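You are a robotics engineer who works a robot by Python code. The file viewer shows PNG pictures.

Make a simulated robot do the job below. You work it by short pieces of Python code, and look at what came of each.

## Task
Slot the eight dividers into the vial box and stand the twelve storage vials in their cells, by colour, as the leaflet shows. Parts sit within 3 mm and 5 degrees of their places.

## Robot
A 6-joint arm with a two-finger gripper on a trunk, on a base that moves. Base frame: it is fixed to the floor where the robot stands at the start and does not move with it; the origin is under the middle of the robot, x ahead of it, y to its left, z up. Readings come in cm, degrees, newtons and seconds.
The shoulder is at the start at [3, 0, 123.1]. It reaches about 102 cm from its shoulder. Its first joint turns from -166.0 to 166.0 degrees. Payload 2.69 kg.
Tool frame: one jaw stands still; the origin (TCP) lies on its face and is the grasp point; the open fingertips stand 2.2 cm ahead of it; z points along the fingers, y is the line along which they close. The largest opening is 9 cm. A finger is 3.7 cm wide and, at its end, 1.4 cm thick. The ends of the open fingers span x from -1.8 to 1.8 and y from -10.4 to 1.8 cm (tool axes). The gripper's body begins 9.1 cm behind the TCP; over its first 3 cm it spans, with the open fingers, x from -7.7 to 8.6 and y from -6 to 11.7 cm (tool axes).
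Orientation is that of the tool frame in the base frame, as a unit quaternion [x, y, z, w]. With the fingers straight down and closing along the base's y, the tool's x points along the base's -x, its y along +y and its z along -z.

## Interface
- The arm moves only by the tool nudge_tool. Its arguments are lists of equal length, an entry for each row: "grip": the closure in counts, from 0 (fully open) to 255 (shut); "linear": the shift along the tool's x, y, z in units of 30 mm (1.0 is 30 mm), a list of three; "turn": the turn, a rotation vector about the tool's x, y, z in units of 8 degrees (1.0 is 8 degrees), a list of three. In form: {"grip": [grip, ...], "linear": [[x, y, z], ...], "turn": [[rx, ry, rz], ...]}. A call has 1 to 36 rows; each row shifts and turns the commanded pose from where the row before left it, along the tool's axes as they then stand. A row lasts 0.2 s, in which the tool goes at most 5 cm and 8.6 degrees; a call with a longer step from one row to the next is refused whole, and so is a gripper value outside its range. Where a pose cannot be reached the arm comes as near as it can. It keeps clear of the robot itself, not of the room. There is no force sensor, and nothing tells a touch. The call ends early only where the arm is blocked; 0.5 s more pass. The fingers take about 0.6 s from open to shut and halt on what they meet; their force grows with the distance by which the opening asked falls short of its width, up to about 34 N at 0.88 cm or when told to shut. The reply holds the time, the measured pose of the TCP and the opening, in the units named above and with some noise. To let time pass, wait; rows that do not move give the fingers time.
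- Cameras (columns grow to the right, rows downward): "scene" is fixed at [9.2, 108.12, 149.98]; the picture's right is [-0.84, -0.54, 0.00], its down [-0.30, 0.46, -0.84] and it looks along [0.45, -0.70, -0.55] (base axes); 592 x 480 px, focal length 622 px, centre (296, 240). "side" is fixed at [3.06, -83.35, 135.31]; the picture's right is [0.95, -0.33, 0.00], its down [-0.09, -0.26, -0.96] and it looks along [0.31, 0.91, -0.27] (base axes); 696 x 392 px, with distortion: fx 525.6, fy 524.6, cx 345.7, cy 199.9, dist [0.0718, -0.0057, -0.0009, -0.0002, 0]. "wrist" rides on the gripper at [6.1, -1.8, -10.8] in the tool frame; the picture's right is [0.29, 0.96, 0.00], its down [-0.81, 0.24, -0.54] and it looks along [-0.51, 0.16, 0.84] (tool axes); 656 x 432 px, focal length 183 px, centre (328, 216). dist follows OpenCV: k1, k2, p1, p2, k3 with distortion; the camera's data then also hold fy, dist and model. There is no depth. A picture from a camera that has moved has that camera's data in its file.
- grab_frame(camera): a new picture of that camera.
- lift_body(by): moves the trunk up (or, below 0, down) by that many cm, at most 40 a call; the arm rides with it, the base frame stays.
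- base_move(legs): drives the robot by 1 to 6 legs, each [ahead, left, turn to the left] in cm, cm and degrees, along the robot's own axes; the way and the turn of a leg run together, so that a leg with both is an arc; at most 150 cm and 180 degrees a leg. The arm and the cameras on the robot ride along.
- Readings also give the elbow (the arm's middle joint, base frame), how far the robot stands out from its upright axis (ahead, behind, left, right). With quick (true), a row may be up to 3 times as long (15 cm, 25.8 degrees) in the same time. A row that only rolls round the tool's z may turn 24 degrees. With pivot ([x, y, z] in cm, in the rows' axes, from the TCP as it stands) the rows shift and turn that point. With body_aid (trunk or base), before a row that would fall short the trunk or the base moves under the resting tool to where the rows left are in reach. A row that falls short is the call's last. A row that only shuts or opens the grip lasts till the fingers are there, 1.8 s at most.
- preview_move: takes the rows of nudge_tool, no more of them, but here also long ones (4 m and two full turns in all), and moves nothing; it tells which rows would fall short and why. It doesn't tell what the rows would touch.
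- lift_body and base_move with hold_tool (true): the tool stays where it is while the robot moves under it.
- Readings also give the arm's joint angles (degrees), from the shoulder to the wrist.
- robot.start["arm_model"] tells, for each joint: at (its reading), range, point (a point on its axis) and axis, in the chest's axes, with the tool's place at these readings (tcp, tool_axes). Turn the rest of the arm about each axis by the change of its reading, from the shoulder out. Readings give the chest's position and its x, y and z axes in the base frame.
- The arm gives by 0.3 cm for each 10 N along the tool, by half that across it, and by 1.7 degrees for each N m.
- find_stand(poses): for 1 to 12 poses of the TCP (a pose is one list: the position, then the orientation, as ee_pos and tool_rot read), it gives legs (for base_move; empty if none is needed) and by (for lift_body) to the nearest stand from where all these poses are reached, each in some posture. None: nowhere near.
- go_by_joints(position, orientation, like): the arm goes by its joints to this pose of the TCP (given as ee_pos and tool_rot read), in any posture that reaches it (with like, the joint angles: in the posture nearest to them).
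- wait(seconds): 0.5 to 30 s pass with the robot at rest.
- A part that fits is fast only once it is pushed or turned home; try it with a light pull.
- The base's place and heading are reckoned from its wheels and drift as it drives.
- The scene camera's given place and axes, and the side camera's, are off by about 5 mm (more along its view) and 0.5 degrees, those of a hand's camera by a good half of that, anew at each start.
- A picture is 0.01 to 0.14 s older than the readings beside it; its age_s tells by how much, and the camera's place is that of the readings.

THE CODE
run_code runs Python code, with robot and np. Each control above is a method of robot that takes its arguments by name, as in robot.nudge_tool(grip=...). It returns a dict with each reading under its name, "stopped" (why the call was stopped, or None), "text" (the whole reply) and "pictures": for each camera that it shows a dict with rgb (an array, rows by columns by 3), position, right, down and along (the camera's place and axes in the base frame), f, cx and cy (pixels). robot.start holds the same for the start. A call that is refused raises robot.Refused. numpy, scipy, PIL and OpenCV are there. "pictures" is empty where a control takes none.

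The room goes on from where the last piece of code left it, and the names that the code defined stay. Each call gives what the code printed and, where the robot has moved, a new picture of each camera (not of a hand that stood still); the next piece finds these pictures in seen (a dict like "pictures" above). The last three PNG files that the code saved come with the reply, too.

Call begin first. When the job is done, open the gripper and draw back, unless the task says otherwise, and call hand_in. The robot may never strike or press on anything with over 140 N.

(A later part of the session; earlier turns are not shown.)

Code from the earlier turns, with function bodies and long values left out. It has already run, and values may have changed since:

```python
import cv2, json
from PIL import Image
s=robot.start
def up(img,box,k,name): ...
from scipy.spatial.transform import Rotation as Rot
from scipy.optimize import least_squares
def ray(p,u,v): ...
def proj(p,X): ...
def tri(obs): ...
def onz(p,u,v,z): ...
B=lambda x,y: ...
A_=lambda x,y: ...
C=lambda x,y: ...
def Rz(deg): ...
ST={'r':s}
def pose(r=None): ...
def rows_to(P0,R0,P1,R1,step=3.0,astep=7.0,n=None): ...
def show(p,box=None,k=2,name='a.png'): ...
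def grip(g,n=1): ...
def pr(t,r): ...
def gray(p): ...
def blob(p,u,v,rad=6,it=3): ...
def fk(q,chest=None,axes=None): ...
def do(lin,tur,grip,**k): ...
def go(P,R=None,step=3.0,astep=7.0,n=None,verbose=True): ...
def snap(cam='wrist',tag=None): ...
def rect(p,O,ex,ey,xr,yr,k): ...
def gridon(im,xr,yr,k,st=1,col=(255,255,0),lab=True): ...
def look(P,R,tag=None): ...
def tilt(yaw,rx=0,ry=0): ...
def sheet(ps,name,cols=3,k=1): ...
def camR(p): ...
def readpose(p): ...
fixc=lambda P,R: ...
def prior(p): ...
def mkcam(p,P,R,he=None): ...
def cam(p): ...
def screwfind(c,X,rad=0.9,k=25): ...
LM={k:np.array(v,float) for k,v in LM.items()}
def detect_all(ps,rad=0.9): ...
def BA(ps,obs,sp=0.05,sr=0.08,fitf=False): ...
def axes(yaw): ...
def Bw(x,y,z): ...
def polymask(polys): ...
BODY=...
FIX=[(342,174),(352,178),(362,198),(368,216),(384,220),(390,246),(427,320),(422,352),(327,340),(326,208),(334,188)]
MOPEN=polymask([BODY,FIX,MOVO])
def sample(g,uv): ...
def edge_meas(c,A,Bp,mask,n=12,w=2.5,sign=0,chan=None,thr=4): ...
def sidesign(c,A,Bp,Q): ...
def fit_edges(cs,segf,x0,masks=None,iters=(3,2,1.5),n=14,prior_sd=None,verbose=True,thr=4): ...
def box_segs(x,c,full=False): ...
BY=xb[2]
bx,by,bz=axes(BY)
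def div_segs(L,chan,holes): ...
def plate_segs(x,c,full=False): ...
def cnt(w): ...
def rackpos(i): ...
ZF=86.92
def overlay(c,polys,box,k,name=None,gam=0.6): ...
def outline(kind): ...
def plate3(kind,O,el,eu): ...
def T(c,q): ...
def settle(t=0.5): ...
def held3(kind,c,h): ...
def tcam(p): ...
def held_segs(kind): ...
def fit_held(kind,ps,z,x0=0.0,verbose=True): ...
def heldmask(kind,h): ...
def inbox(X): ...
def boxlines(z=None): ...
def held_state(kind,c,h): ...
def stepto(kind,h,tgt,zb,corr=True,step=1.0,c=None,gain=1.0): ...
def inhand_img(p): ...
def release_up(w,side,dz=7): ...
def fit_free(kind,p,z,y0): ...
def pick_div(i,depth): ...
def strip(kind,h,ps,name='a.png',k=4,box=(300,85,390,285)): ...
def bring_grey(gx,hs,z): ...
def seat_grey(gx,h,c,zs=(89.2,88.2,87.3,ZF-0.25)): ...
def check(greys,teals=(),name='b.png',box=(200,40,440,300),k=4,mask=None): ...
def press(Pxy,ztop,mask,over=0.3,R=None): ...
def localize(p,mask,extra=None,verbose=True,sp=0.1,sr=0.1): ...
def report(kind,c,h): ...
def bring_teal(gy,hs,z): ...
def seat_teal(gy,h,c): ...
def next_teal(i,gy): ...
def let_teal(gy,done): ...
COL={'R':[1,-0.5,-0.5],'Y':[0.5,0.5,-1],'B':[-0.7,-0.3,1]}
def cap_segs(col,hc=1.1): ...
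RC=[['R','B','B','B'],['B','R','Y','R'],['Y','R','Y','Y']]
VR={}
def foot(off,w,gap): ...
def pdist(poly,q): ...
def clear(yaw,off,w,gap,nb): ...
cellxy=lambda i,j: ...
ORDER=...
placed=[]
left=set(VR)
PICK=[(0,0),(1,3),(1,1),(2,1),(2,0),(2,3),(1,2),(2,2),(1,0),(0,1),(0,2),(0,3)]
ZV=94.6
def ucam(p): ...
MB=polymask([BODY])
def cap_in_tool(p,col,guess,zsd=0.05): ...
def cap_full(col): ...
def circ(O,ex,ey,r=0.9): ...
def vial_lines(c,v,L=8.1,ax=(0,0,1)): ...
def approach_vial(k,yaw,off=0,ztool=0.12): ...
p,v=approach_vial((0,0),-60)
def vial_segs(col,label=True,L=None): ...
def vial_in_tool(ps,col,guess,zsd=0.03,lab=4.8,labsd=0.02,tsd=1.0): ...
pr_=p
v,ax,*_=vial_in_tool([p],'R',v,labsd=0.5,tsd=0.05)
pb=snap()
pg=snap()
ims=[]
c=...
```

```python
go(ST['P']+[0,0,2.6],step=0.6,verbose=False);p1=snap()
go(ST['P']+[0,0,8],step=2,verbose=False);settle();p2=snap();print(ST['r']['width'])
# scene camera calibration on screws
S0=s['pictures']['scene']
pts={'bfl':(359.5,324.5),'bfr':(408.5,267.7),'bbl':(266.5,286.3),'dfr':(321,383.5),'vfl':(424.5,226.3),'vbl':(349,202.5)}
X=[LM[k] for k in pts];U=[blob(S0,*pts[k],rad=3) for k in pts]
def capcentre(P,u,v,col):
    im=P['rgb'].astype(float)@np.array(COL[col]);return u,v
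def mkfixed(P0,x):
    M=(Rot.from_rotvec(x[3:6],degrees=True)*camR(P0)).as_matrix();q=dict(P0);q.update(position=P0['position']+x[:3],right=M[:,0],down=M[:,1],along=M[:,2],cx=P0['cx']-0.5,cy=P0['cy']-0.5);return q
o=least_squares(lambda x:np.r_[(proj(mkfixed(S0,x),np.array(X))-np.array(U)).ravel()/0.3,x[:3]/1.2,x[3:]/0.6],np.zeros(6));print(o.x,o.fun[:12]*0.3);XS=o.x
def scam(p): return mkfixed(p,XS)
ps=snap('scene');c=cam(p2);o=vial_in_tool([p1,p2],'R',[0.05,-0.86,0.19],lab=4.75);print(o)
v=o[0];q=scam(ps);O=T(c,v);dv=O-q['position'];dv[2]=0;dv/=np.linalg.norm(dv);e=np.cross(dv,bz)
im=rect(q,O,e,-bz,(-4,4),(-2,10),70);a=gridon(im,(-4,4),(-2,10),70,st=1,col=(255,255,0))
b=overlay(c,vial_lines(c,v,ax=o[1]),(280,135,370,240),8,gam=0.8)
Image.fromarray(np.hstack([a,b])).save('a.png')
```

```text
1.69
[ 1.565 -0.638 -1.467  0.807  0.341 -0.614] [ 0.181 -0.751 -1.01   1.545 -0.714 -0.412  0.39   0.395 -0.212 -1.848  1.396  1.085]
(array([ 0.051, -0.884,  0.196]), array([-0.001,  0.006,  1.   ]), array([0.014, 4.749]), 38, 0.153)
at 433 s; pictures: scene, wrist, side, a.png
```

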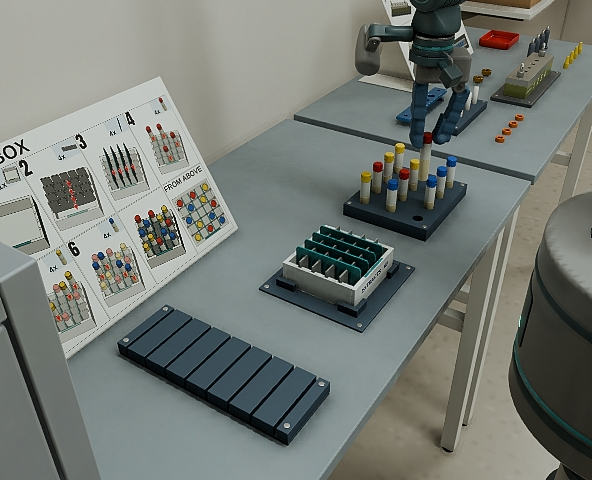

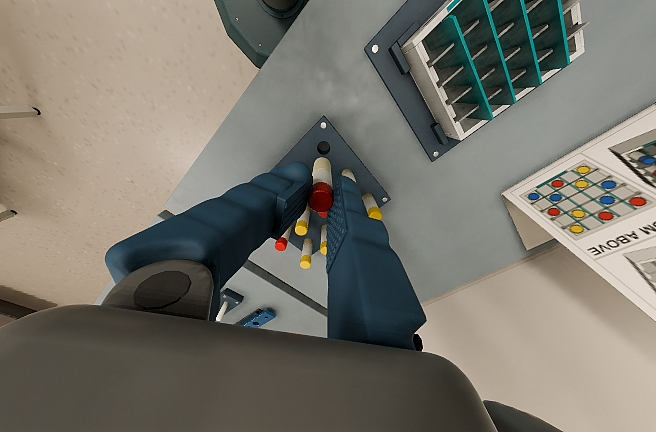

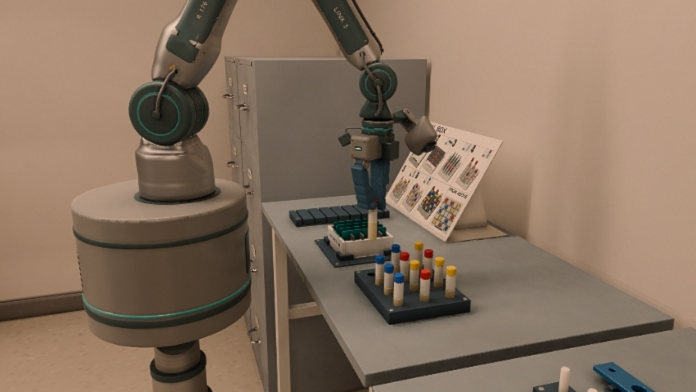

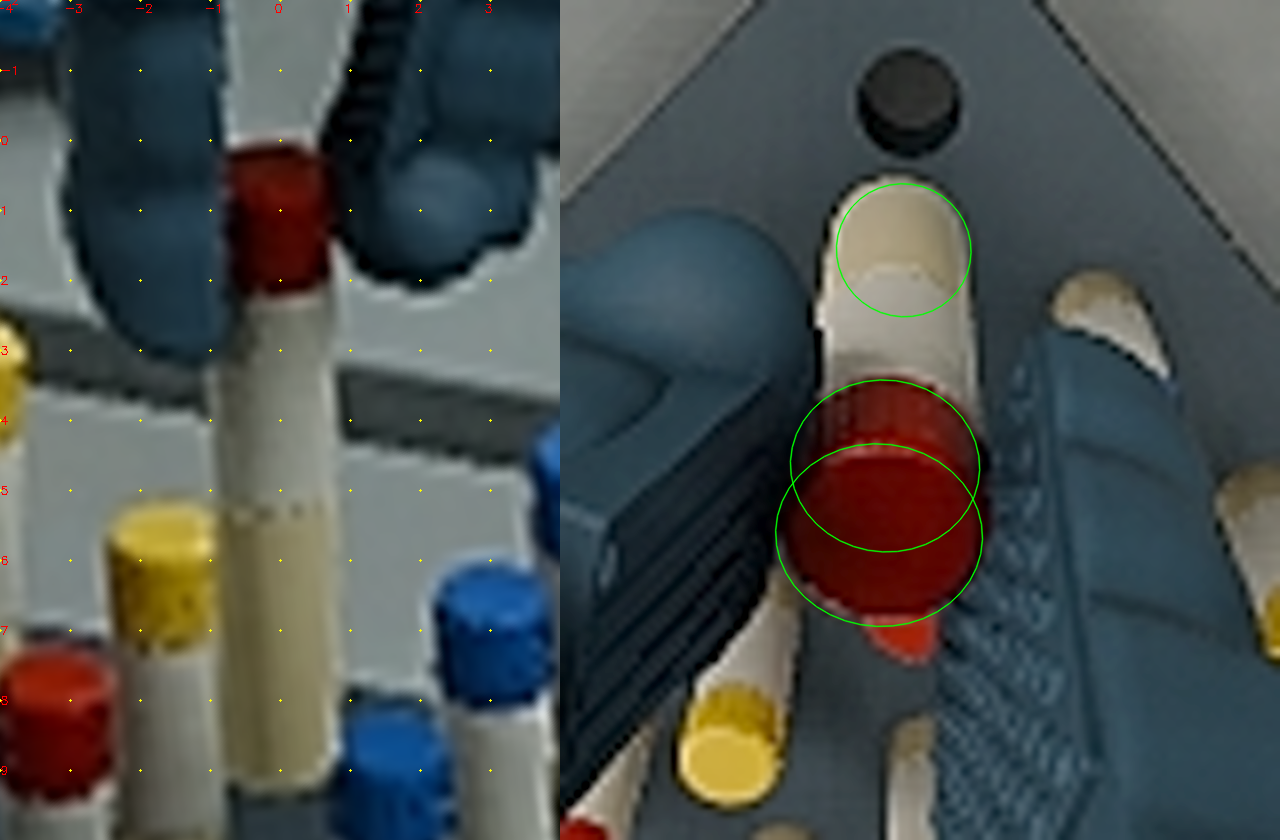

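```python
LV=8.5
MOVV=[(298,158),(310,166),(314,185),(305,210),(284,240),(274,236),(226,284),(220,322),(200,262),(140,268),(112,282),(104,252),(118,238),(180,208),(235,180),(270,166)]
MOVV2=[(284,154),(298,162),(300,185),(292,210),(274,238),(226,284),(220,322),(200,262),(140,268),(104,282),(96,256),(110,238),(170,208),(225,180),(260,162)]
PLACED={}
def vmask(c,v=None):
    polys=[BODY,FIX,MOVV,MOVV2]
    if v is not None:
        polys.append(cv2.convexHull(proj(c,np.vstack([l[0] for l in vial_lines(c,v,LV)])).astype(np.int32))[:,0])
    for ce in PLACED:
        O=Bw(*cellxy(*ce),0);q=np.vstack([circ(O+[0,0,z],bx,by,1.05) for z in (91,95.5)])
        polys.append(cv2.convexHull(proj(c,q).astype(np.int32))[:,0])
    return polymask(polys)
def vial_state(c,v,ax):
    return inbox(T(c,v+ax*LV)),inbox(T(c,v))
def vstep(v,ax,tgt,zb,c,gain=1.0,step=1.0,wb=0.6):
    b,t=vial_state(c,v,ax);m=b*wb+t*(1-wb)
    d=np.array([(tgt[0]-m[0])*gain,(tgt[1]-m[1])*gain,zb-b[2]])
    go(ST['P']+d[0]*bx+d[1]*by+d[2]*bz,step=step,verbose=False);settle();p=snap()
    c=localize(p,vmask(cam(p),v),verbose=False);b,t=vial_state(c,v,ax)
    print('  bottom',b-[*tgt,0],'top',t[:2]-tgt,'vs cmd',p['pose'][0]-p['cmd'][0],'read',np.array(ST['r']['ee_pos'])-ST['P'],'w',ST['r']['width'])
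    return p,c
def vstrip(ps,v,ax,name='a.png'):
    Image.fromarray(np.hstack([overlay(cam(q),vial_lines(cam(q),v,LV,ax),(280,130,370,240),4,gam=0.8) for q in ps])).save(name)
def hover_vial(ce,yaw,v,ax):
    tgt=cellxy(*ce);R=Rz(BY+yaw);P=Bw(*tgt,0)-R.apply([v[0],v[1],0])
    go(ST['P']*[1,1,0]+[0,0,105.5],verbose=False)
    go(P+[0,0,105.5],R,verbose=False);settle();p=snap();c=localize(p,vmask(cam(p),v),verbose=False)
    for k in range(4):
        p,c=vstep(v,ax,tgt,93.3,c,gain=1 if k==0 else 0.7,wb=1);b,t=vial_state(c,v,ax)
        if np.abs(b[:2]-tgt).max()<0.08: break
    else: raise RuntimeError('not aligned')
    return p,c
def lower_vial(ce,v,ax,c,zs=(92.2,90.4,88.0,ZF+0.25,ZF-0.05)):
    tgt=cellxy(*ce);seq=[]
    for zb in zs:
        p,c=vstep(v,ax,tgt,zb,c,gain=0.6,step=0.45 if zb>88.5 or zb<87.5 else 0.6);seq.append(p)
        b,t=vial_state(c,v,ax)
        if zb>ZF+0.2 and b[2]-zb>0.25: vstrip(seq,v,ax);raise RuntimeError('resistance')
    vstrip(seq,v,ax);return p,c
ax=np.array([0,0,1.]);v=np.array([0.05,-0.86,0.19])
p,c=hover_vial((4,0),-60,v,ax);ph=p
p,c=lower_vial((4,0),v,ax,c)
def cellbox(ce,z):
    x,y=cellxy(*ce);return (np.array([Bw(x+a*1.1,y+b*1.1,z) for a,b in((1,1),(1,-1),(-1,-1),(-1,1),(1,1))]),(255,0,255))
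q=cam(ph);overlay(q,vial_lines(q,v,LV,ax)+[cellbox((4,0),91.9)]+boxlines(),(200,60,420,260),5,'b.png',gam=0.8)
show(snap('scene'),(270,170,410,310),6,'c.png')
```

```text
bottom [ 0.14   0.083 93.474] top [0.122 0.091] vs cmd [-0.149  0.12   0.07 ] read [-0.066  0.079  0.065] w 1.69
  bottom [ 0.069  0.045 93.364] top [0.049 0.057] vs cmd [-0.124  0.145  0.135] read [-0.037  0.126  0.079] w 1.69
  bottom [ 0.048 -0.049 92.122] top [ 0.037 -0.038] vs cmd [-0.1    0.079  0.056] read [0.03  0.105 0.143] w 1.69
  bottom [ 0.071  0.007 90.393] top [0.053 0.016] vs cmd [-0.057  0.105  0.05 ] read [0.135 0.118 0.015] w 1.69
  bottom [-0.132 -0.047 87.983] top [-0.151 -0.029] vs cmd [-0.224  0.07   0.033] read [-0.086  0.033 -0.031] w 1.69
  bottom [ 0.04  -0.03  87.184] top [ 0.018 -0.01 ] vs cmd [-0.139  0.063  0.047] read [ 0.049  0.081 -0.078] w 1.69
  bottom [ 0.053 -0.006 86.894] top [0.035 0.009] vs cmd [-0.103  0.069  0.071] read [-0.012  0.018  0.106] w 1.69
at 448 s; pictures: scene, wrist, side, a.png, b.png, c.png
```

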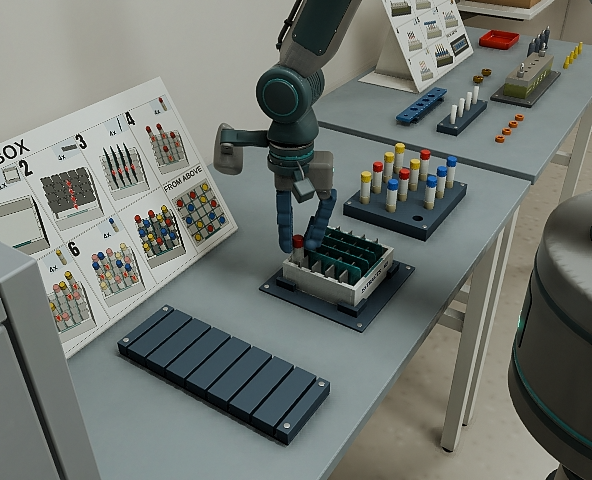

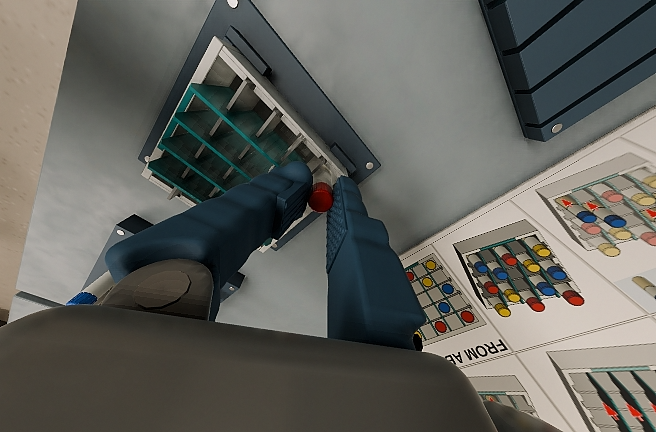

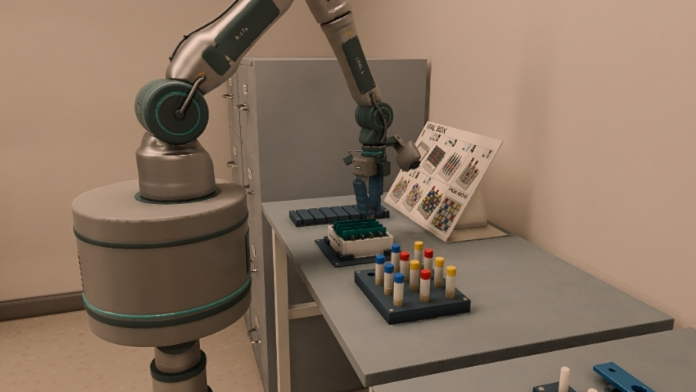

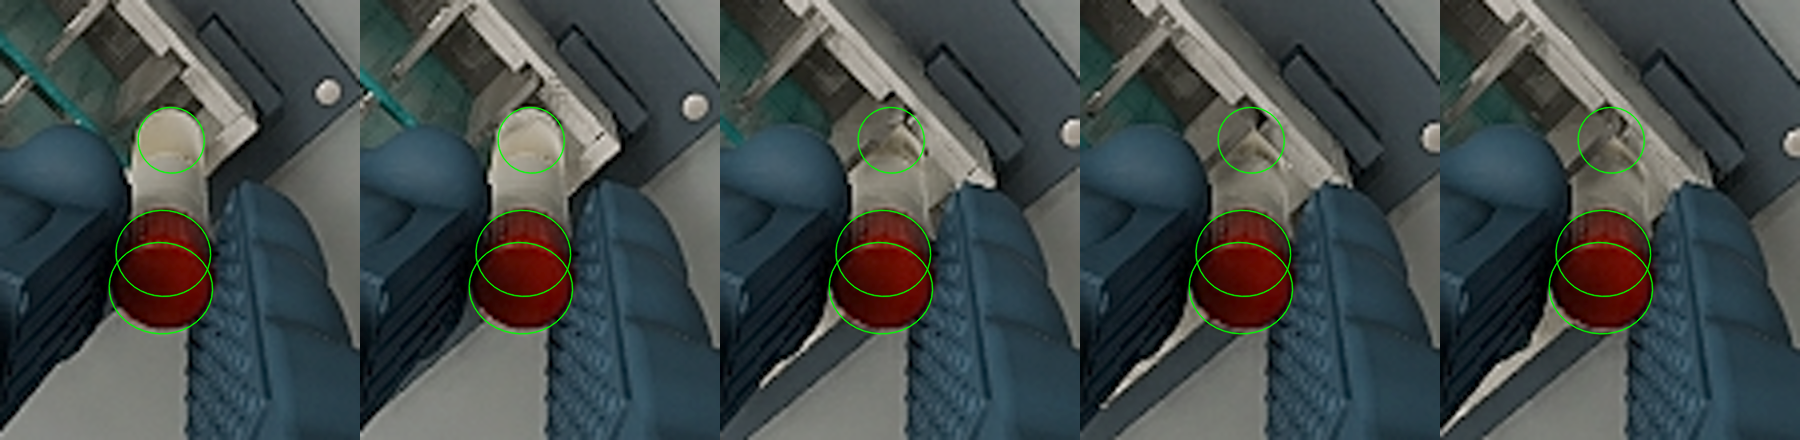

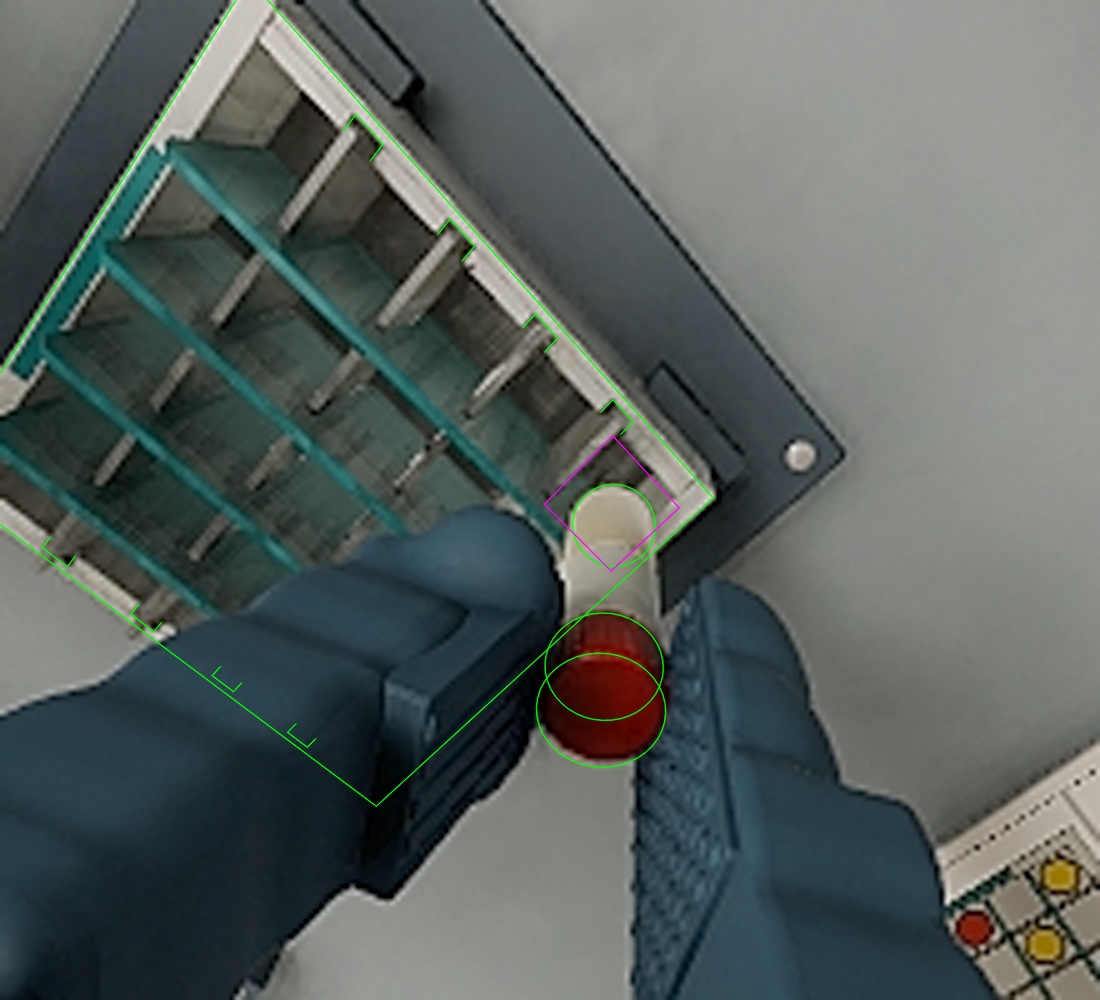

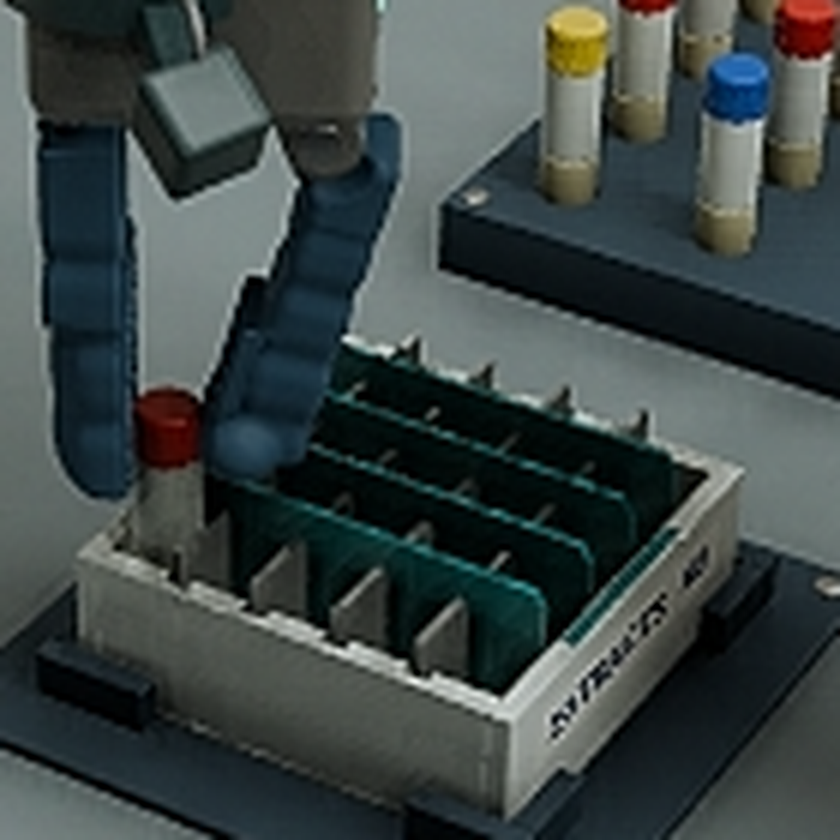

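```python
def meas_placed(cs,ce,col,zsd=0.3):
    O=Bw(*cellxy(*ce),ZF+LV)
    def f(x,c,full=False):
        S=vial_segs(col)(np.r_[x[:3],0,0,0,4.75],c,full)
        return [sg if sg[3] is not None and sg[3] is COL[col] else None for sg in S]
    x,rr=fit_edges(cs,f,O,masks=[polymask([BODY,FIX,MOVV,MOVV2]) if c['w']<4 else MOPEN for c in cs],iters=(3,2,1.2),verbose=False,prior_sd=[0.4,0.4,zsd],thr=3)
    return inbox(x)-[*cellxy(*ce),0],len(rr)
def release_vial(ce,col,side=0.15,w=2.35):
    print('open',grip(cnt(w)))
    go(ST['P']+ST['R'].apply([0,side,0]),verbose=False)
    go(ST['P']+[0,0,2.6],step=0.5,verbose=False);PLACED[ce]=col
    go(ST['P']+[0,0,2],verbose=False);settle();p=snap();c=localize(p,vmask(cam(p)),verbose=False);c['w']=w
    print('placed',ce,col,meas_placed([c],ce,col,0.02))
    ST['P']=ST['P']+0.5*(p['pose'][0]-p['cmd'][0])
    overlay(c,[(circ(Bw(*cellxy(*a),ZF+LV),bx,by),(0,255,0)) for a in PLACED],(180,20,480,270),3,'b.png',gam=0.8)
    show(snap('scene'),(270,170,410,310),5,'c.png')
release_vial((4,0),'R')
```

```text
open 2.35
placed (4, 0) R (array([-0.032, -0.058, 95.42 ]), 11)
at 452 s; pictures: scene, wrist, side, b.png, c.png
```

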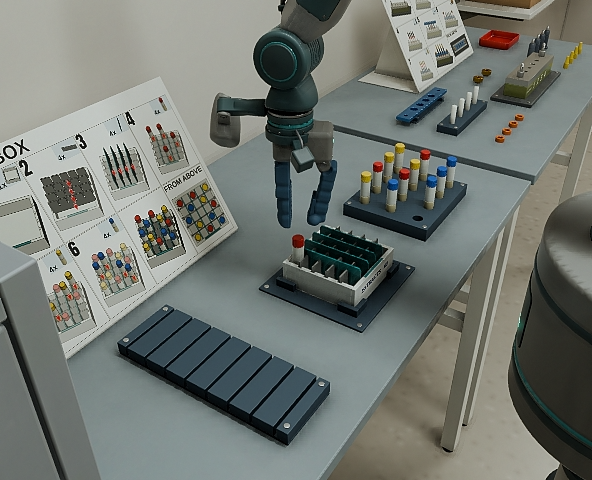

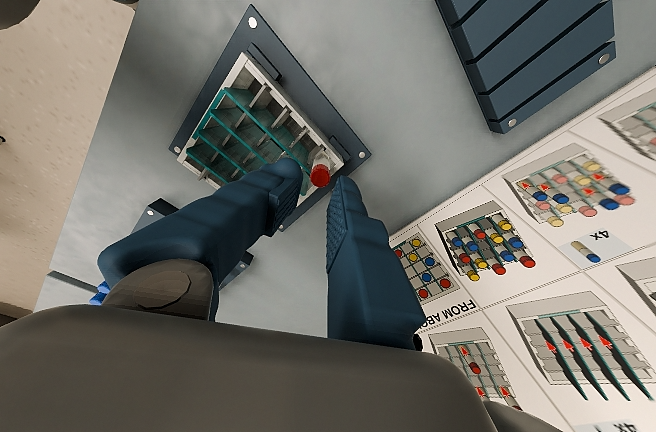

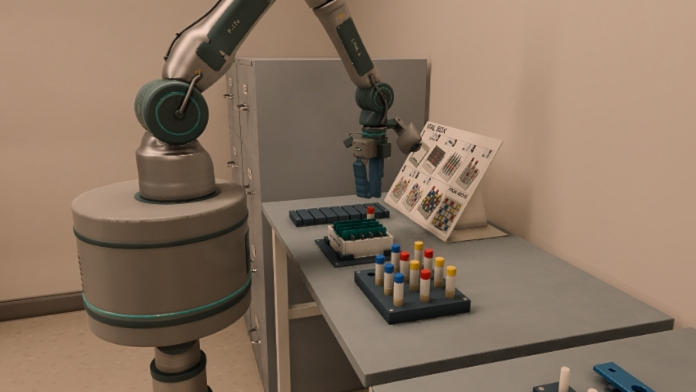

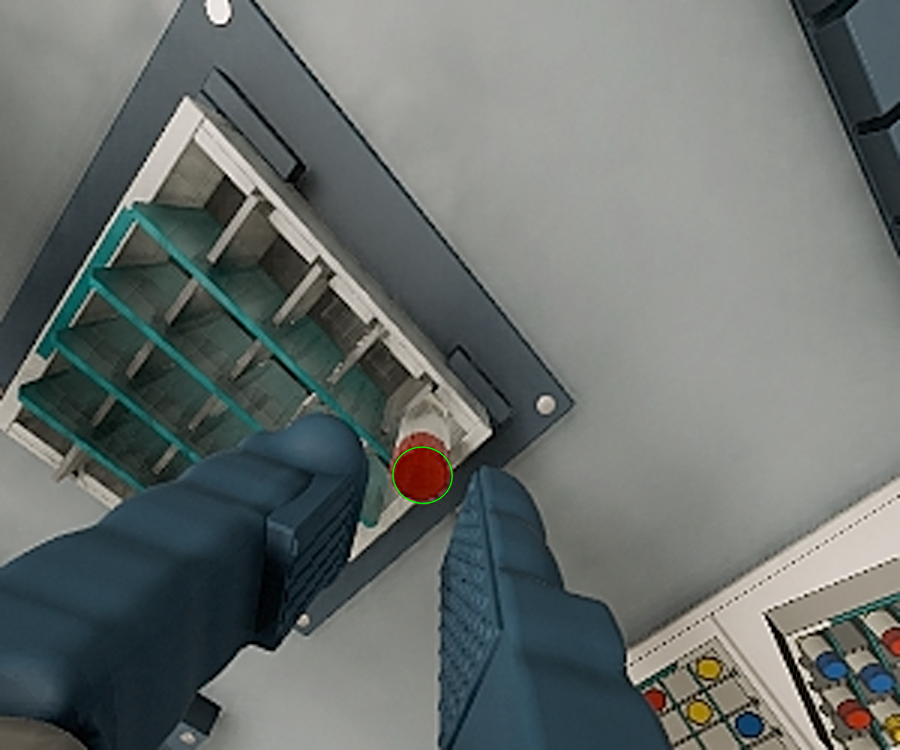

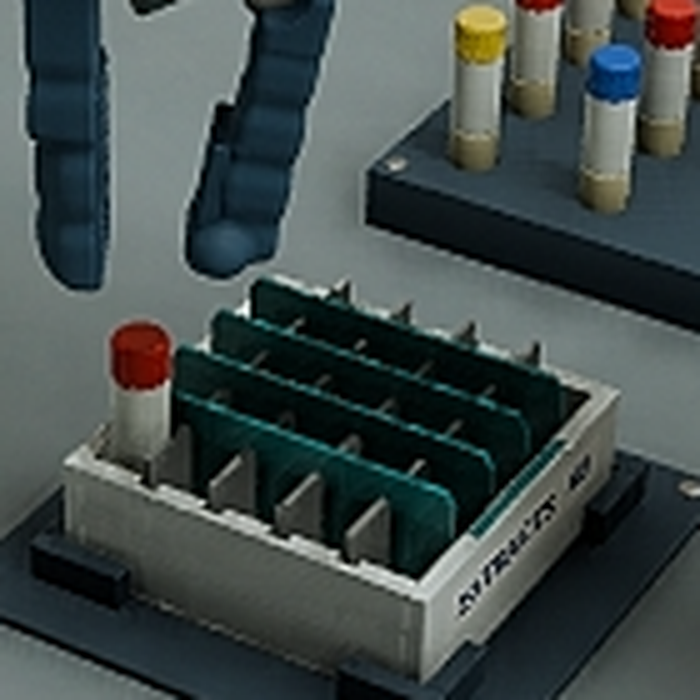

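```python
LEFT=set(VR)-{(0,0)}
def bottom_fit(ps,v):
    def f(x,c,full=False):
        O=np.array([-v[0]-x[0],v[1]+x[1],-v[2]-LV]);d=O-c['position'];a0=np.arctan2(d[1],d[0]);S=[]
        for k in range(8,25):
            a=a0+k*np.pi/16;n=np.array([np.cos(a),np.sin(a),0]);t=np.array([-n[1],n[0],0]);Q=O+n*0.92
            S.append((Q-t*0.1,Q+t*0.1,-n,[1,0,0],1))
        return S
    x,rr=fit_edges([ucam(q) for q in ps],f,[0,0],masks=[MB]*9,iters=(3,2,1.2),verbose=False,prior_sd=[0.3,0.3],thr=3)
    return x,len(rr)
print('first vial bottom offset',bottom_fit([p2],v))
def pick_vial(k,yaw,off=0,ztool=0.05):
    col=RC[k[0]][k[1]];nb=[VR[a][:2]-VR[k][:2] for a in LEFT-{k}];cl=clear(yaw,off,2.6,0.35,nb);print('pick',k,col,'clearance',round(cl,2));assert cl>0.3
    p,v=approach_vial(k,yaw,off,ztool)
    v,ax,*o=vial_in_tool([p],col,v,lab=4.75,tsd=0.05);print('fit',v,o)
    assert abs(v[1]+1.2)<0.2 and abs(v[0]-off)<0.3
    go(ST['P']+ST['R'].apply([v[0]-off if abs(v[0]-off)>0.1 else 0,v[1]+0.88,0]),verbose=False)
    w=grip(cnt(1.3));settle();pg=snap();z=np.mean([prior(pg)[0][2]-ZV,prior(p)[0][2]-ZV]);assert 1.55<w<1.85,w
    go(ST['P']+[0,0,2.8],step=0.6,verbose=False);p1=snap()
    go(ST['P']+[0,0,8],step=2,verbose=False);settle();p2=snap();LEFT.discard(k)
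    v,ax,*o=vial_in_tool([pg,p1,p2],col,[off,-0.86,z],lab=4.75,tsd=0.3);bo,n=bottom_fit([p1,p2],v)
    print('held',v,ax,o,'bottom offset',bo,n,'w',ST['r']['width'])
    ax=np.array([bo[0]/LV,bo[1]/LV,1]) if n>=14 else np.array([0,0,1.])
    vstrip([pg,p1,p2],v,ax,'d.png')
    assert np.abs(ax[:2]).max()<0.03
    return col,v,ax
def place_vial(col,v,ax,ce,yaw,mincl=0.3,**k):
    nb=[cellxy(*a)-cellxy(*ce) for a in PLACED];cl=clear(yaw,v[0],2.35,0.15,nb);print('place',ce,'clearance',round(cl,2));assert cl>mincl
    assert (col,ce) in ORDER
    p,c=hover_vial(ce,yaw,v,ax)
    p,c=lower_vial(ce,v,ax,c,**k)
    release_vial(ce,col)
col,v,ax=pick_vial((1,3),-45)
place_vial(col,v,ax,(4,2),-65)
```

```text
first vial bottom offset (array([-0.084, -0.04 ]), 17)
pick (1, 3) R clearance 0.98
above [-0.059 -1.296  2.967] 0.9056369428604295 10 0.17231340417823063
around [-0.087 -1.244  0.015] 0.8731656493846065 10 0.16829501155775337
fit [-0.114 -1.209  0.008] [array([0.   , 4.753]), 23, 0.155]
held [ 0.025 -0.819  0.017] [ 0.002 -0.006  1.   ] [array([-0.015,  4.753]), 69, 0.169] bottom offset [ 0.01 -0.03] 34 w 1.64
place (4, 2) clearance 1.63
  bottom [ 0.001 -0.048 93.397] top [ 0.024 -0.052] vs cmd [-0.072 -0.046 -0.044] read [-0.029  0.086 -0.049] w 1.64
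  bottom [ 0.069  0.021 92.259] top [0.095 0.014] vs cmd [ 0.005 -0.012  0.016] read [ 0.217 -0.014 -0.022] w 1.64
  bottom [-0.057  0.043 90.401] top [-0.028  0.041] vs cmd [-0.07   0.027  0.016] read [-0.026 -0.014 -0.043] w 1.64
  bottom [ 0.029 -0.026 87.973] top [ 0.055 -0.035] vs cmd [-0.015 -0.024 -0.011] read [ 0.138  0.031 -0.092] w 1.64
  bottom [ 0.011 -0.009 87.201] top [ 0.028 -0.015] vs cmd [-0.018 -0.022  0.021] read [ 0.041 -0.037 -0.019] w 1.64
  bottom [-0.018  0.014 86.867] top [0.003 0.013] vs cmd [-0.032 -0.001  0.017] read [ 0.161  0.026 -0.128] w 1.64
open 2.31
placed (4, 2) R (array([-0.055,  0.033, 95.422]), 8)
at 483 s; pictures: scene, wrist, side, a.png, b.png, c.png
```

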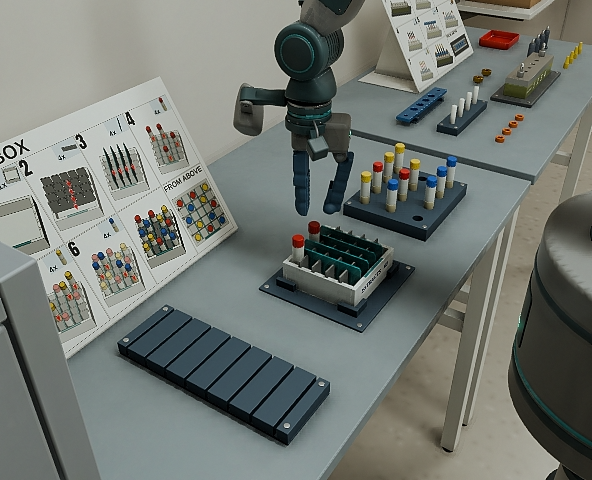

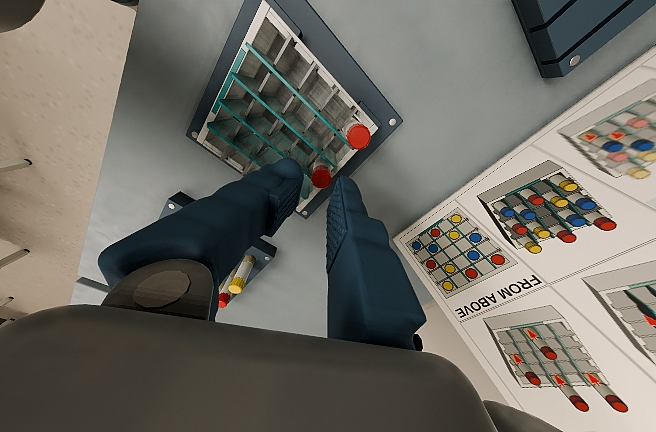

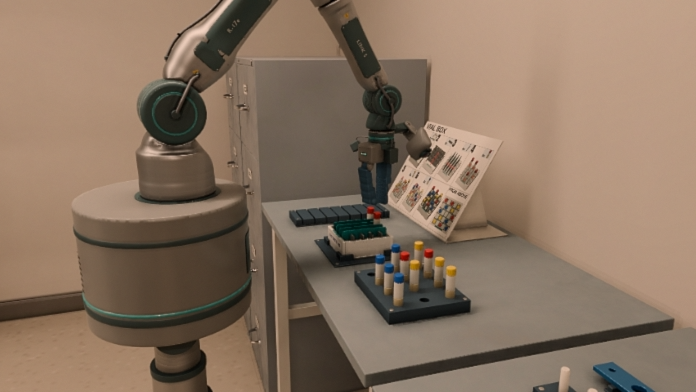

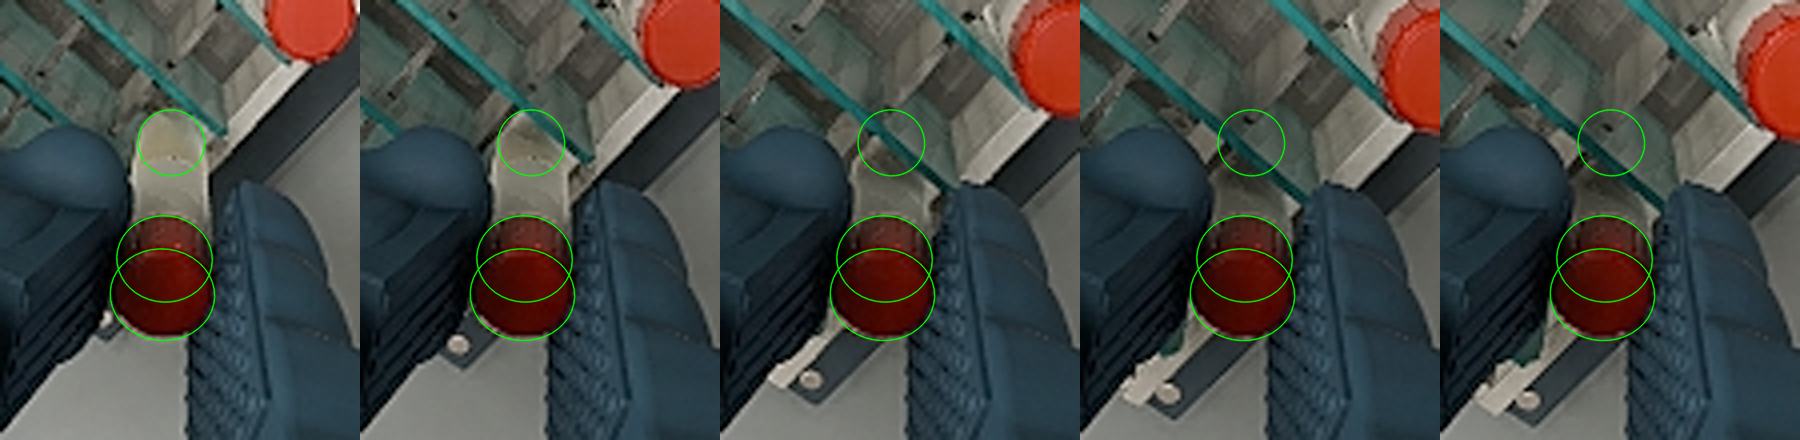

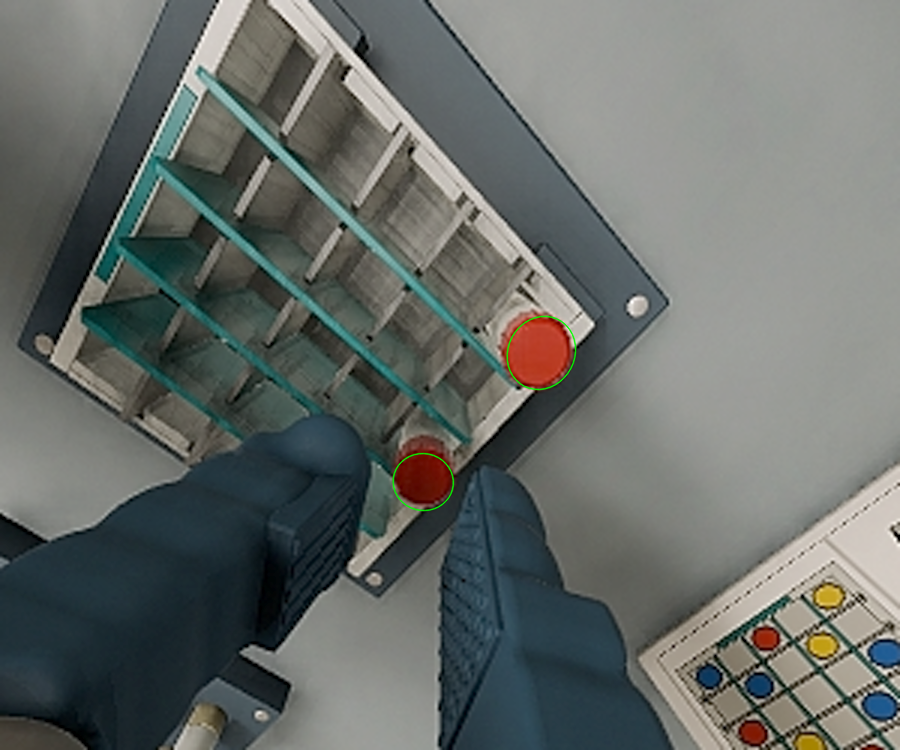

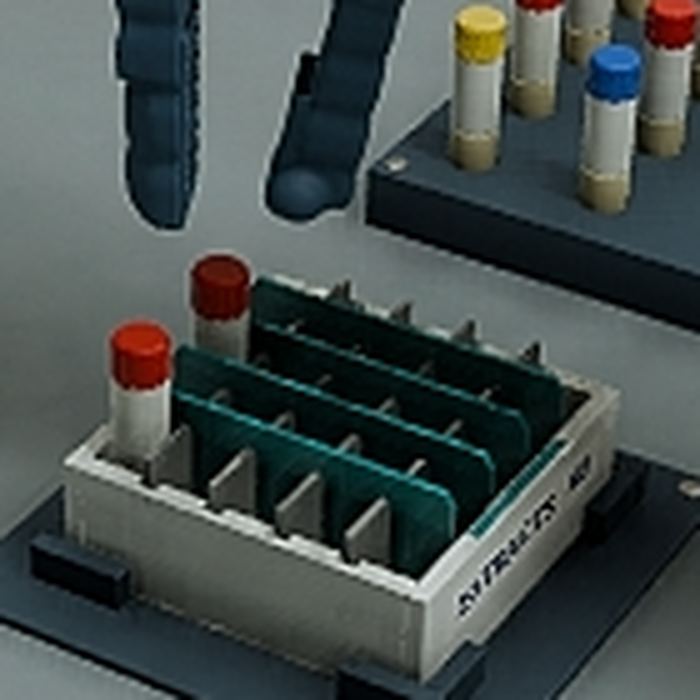

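```python
allc=[c_ for _,c_ in ORDER]
for ce in ((3,1),(2,0)):
    nb=[cellxy(*a)-cellxy(*ce) for a in allc[:allc.index(ce)]]
    for off in (0.9,1.1,1.3,-0.9,-1.1,-1.3):
        cl=sorted([(round(clear(y,off,2.2,0.08,nb),2),y) for y in range(-164,176,2)])[::-1]
        print(ce,off,cl[:1],[a for a in cl if abs(a[1]-cl[0][1])>30][:1])
def best_pick(k,off,pref=0):
    nb=[VR[a][:2]-VR[k][:2] for a in LEFT-{k}]
    b=max((round(min(clear(y,off,2.6,0.35,nb),0.9),1),-abs(y-pref),y) for y in range(-140,126,5));return b[2]
y=best_pick((2,1),1.1);print(y)
col,v,ax=pick_vial((2,1),y,1.1)
show(snap('scene'),(340,90,480,230),6,'c.png')
```

```text
(3, 1) 0.9 [(0.26, -164)] [(-0.01, 174)]
(3, 1) 1.1 [(0.4, -164)] [(0.19, 174)]
(3, 1) 1.3 [(0.43, -164)] [(0.39, 174)]
(3, 1) -0.9 [(0.07, -24)] [(-0.25, -124)]
(3, 1) -1.1 [(0.23, -24)] [(-0.24, -128)]
(3, 1) -1.3 [(0.18, -20)] [(-0.2, -132)]
(2, 0) 0.9 [(0.07, 114)] [(-0.25, -146)]
(2, 0) 1.1 [(0.23, 114)] [(-0.33, -144)]
(2, 0) 1.3 [(0.38, 114)] [(-0.45, 146)]
(2, 0) -0.9 [(0.07, -114)] [(-0.25, 146)]
(2, 0) -1.1 [(0.23, -114)] [(-0.33, 144)]
(2, 0) -1.3 [(0.38, -114)] [(-0.45, -146)]
80
pick (2, 1) R clearance 0.94
above [ 1.128 -1.24   3.116] 0.9168851136284505 10 0.04480726441180359
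around [ 1.07  -1.164  0.065] 0.8829111422402568 10 0.2976228340434447
fit [ 1.004 -1.149  0.087] [array([-0.012,  4.745]), 23, 0.159]
held [ 1.049 -0.818  0.07 ] [-0.011 -0.013  1.   ] [array([-0.014,  4.752]), 67, 0.168] bottom offset [-0.067 -0.077] 34 w 1.62
at 498 s; pictures: scene, wrist, side, d.png, c.png
```

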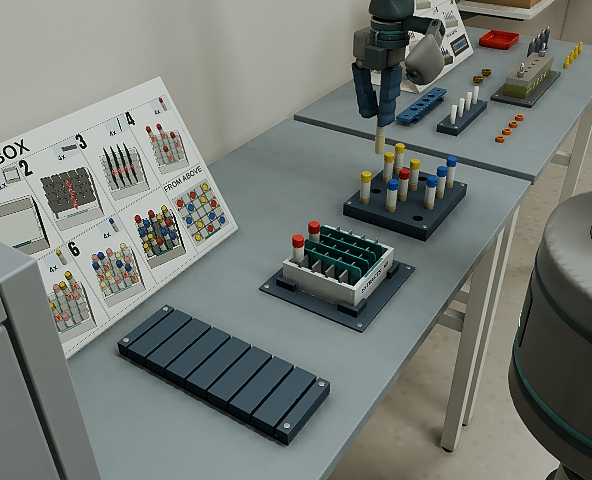

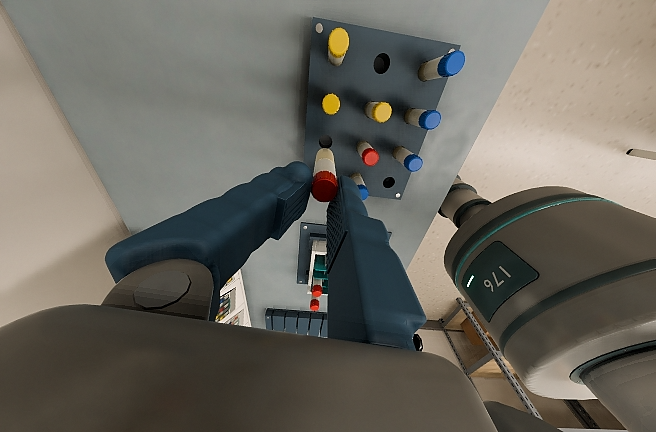

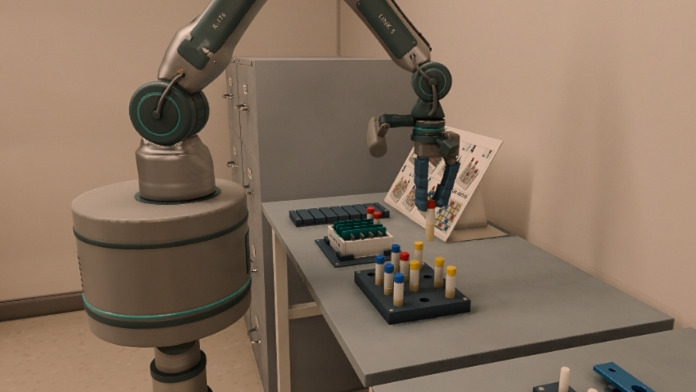

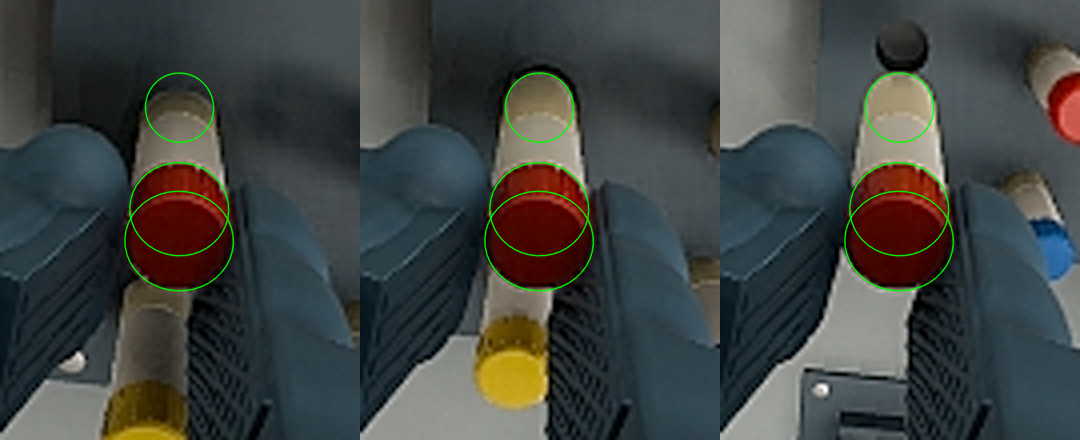

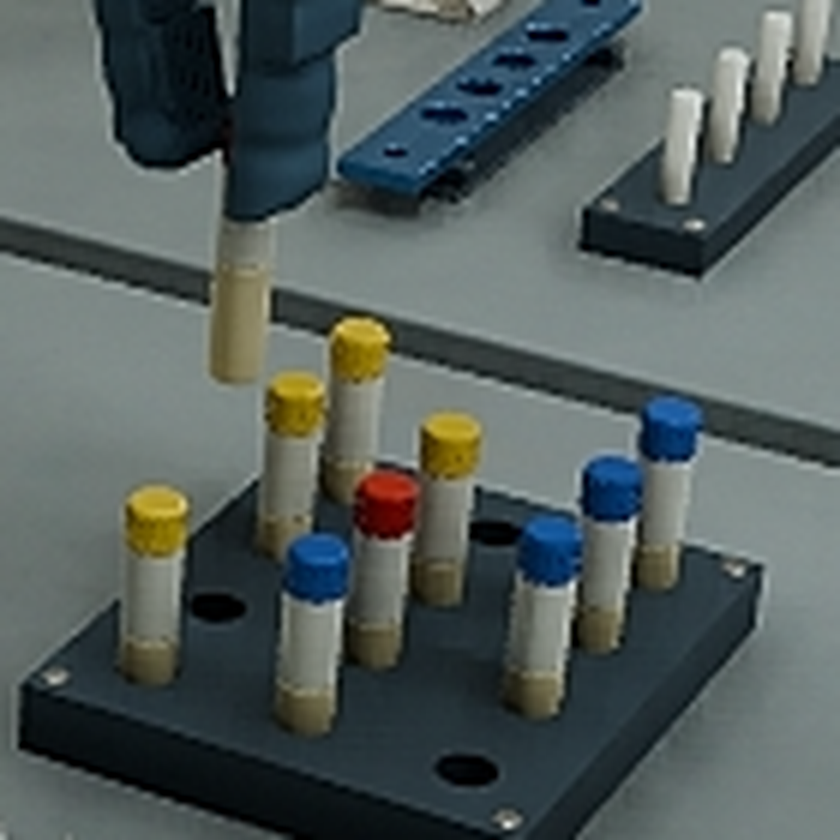

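```python
place_vial(col,v,ax,(2,4),45)
y=best_pick((1,1),0,45);print(y)
col,v,ax=pick_vial((1,1),y)
place_vial(col,v,ax,(0,2),20)
```

```text
place (2, 4) clearance 3.12
  bottom [ 0.158  0.063 93.321] top [0.056 0.079] vs cmd [ 0.092 -0.122 -0.024] read [ 0.206 -0.033  0.077] w 1.62
  bottom [ 0.046  0.026 93.313] top [-0.056  0.044] vs cmd [ 0.091 -0.114 -0.011] read [ 0.277  0.02  -0.032] w 1.62
  bottom [ 0.002  0.05  92.241] top [-0.103  0.064] vs cmd [ 0.047 -0.072  0.031] read [0.19  0.03  0.071] w 1.62
  bottom [-0.011 -0.061 90.397] top [-0.116 -0.039] vs cmd [ 0.009 -0.141  0.027] read [ 0.167 -0.137 -0.027] w 1.62
  bottom [-0.029  0.087 87.94 ] top [-0.136  0.097] vs cmd [-0.04  -0.037 -0.03 ] read [ 0.055  0.033 -0.08 ] w 1.62
  bottom [ 0.09  -0.01  87.132] top [-0.015  0.01 ] vs cmd [ 0.037 -0.07  -0.07 ] read [ 0.173 -0.002 -0.14 ] w 1.62
  bottom [ 0.051  0.033 86.913] top [-0.051  0.052] vs cmd [ 0.031 -0.03  -0.027] read [ 0.021  0.006 -0.058] w 1.62
open 2.36
placed (2, 4) R (array([ 0.059, -0.048, 95.418]), 13)
55
pick (1, 1) R clearance 0.94
above [ 0.025 -1.031  2.926] 0.9184158943395558 10 0.07217668702914715
around [-0.016 -1.293 -0.049] 0.8669861963383549 10 0.16474661980478417
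fit [-0.036 -1.231 -0.049] [array([0.015, 4.746]), 23, 0.139]
held [-0.37 -0.77  0.59] [ 0.026 -0.009  1.   ] [array([0.057, 4.756]), 65, 0.239] bottom offset [ 0.139 -0.158] 34 w 1.67
place (0, 2) clearance 1.22
  bottom [ 0.11   0.001 93.305] top [0.186 0.196] vs cmd [ 0.138 -0.111 -0.148] read [ 0.234 -0.078 -0.202] w 1.67
  bottom [ 0.101  0.    93.314] top [0.176 0.195] vs cmd [ 0.206 -0.113 -0.134] read [ 0.31  -0.079 -0.188] w 1.67
  bottom [-0.07   0.054 93.365] top [-0.004  0.244] vs cmd [ 0.096 -0.062 -0.069] read [ 0.191  0.05  -0.204] w 1.67
  bottom [-0.012 -0.024 92.218] top [0.066 0.172] vs cmd [ 0.141 -0.056 -0.051] read [ 0.116  0.059 -0.019] w 1.67
  bottom [ 0.041  0.039 90.316] top [0.112 0.22 ] vs cmd [ 0.199  0.023 -0.134] read [ 0.328  0.121 -0.171] w 1.67
  bottom [-0.041 -0.159 88.081] top [0.035 0.038] vs cmd [ 0.162 -0.091 -0.054] read [ 0.231 -0.113 -0.065] w 1.67
  bottom [-0.033 -0.072 87.207] top [0.037 0.111] vs cmd [ 0.158 -0.067 -0.016] read [ 0.264  0.03  -0.084] w 1.67
  bottom [-0.051 -0.007 86.9  ] top [0.003 0.176] vs cmd [ 0.12  -0.001  0.013] read [ 0.161 -0.03  -0.037] w 1.67
open 2.35
placed (0, 2) R (array([-0.124, -0.08 , 95.42 ]), 10)
at 545 s; pictures: scene, wrist, side, a.png, b.png, c.png
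```

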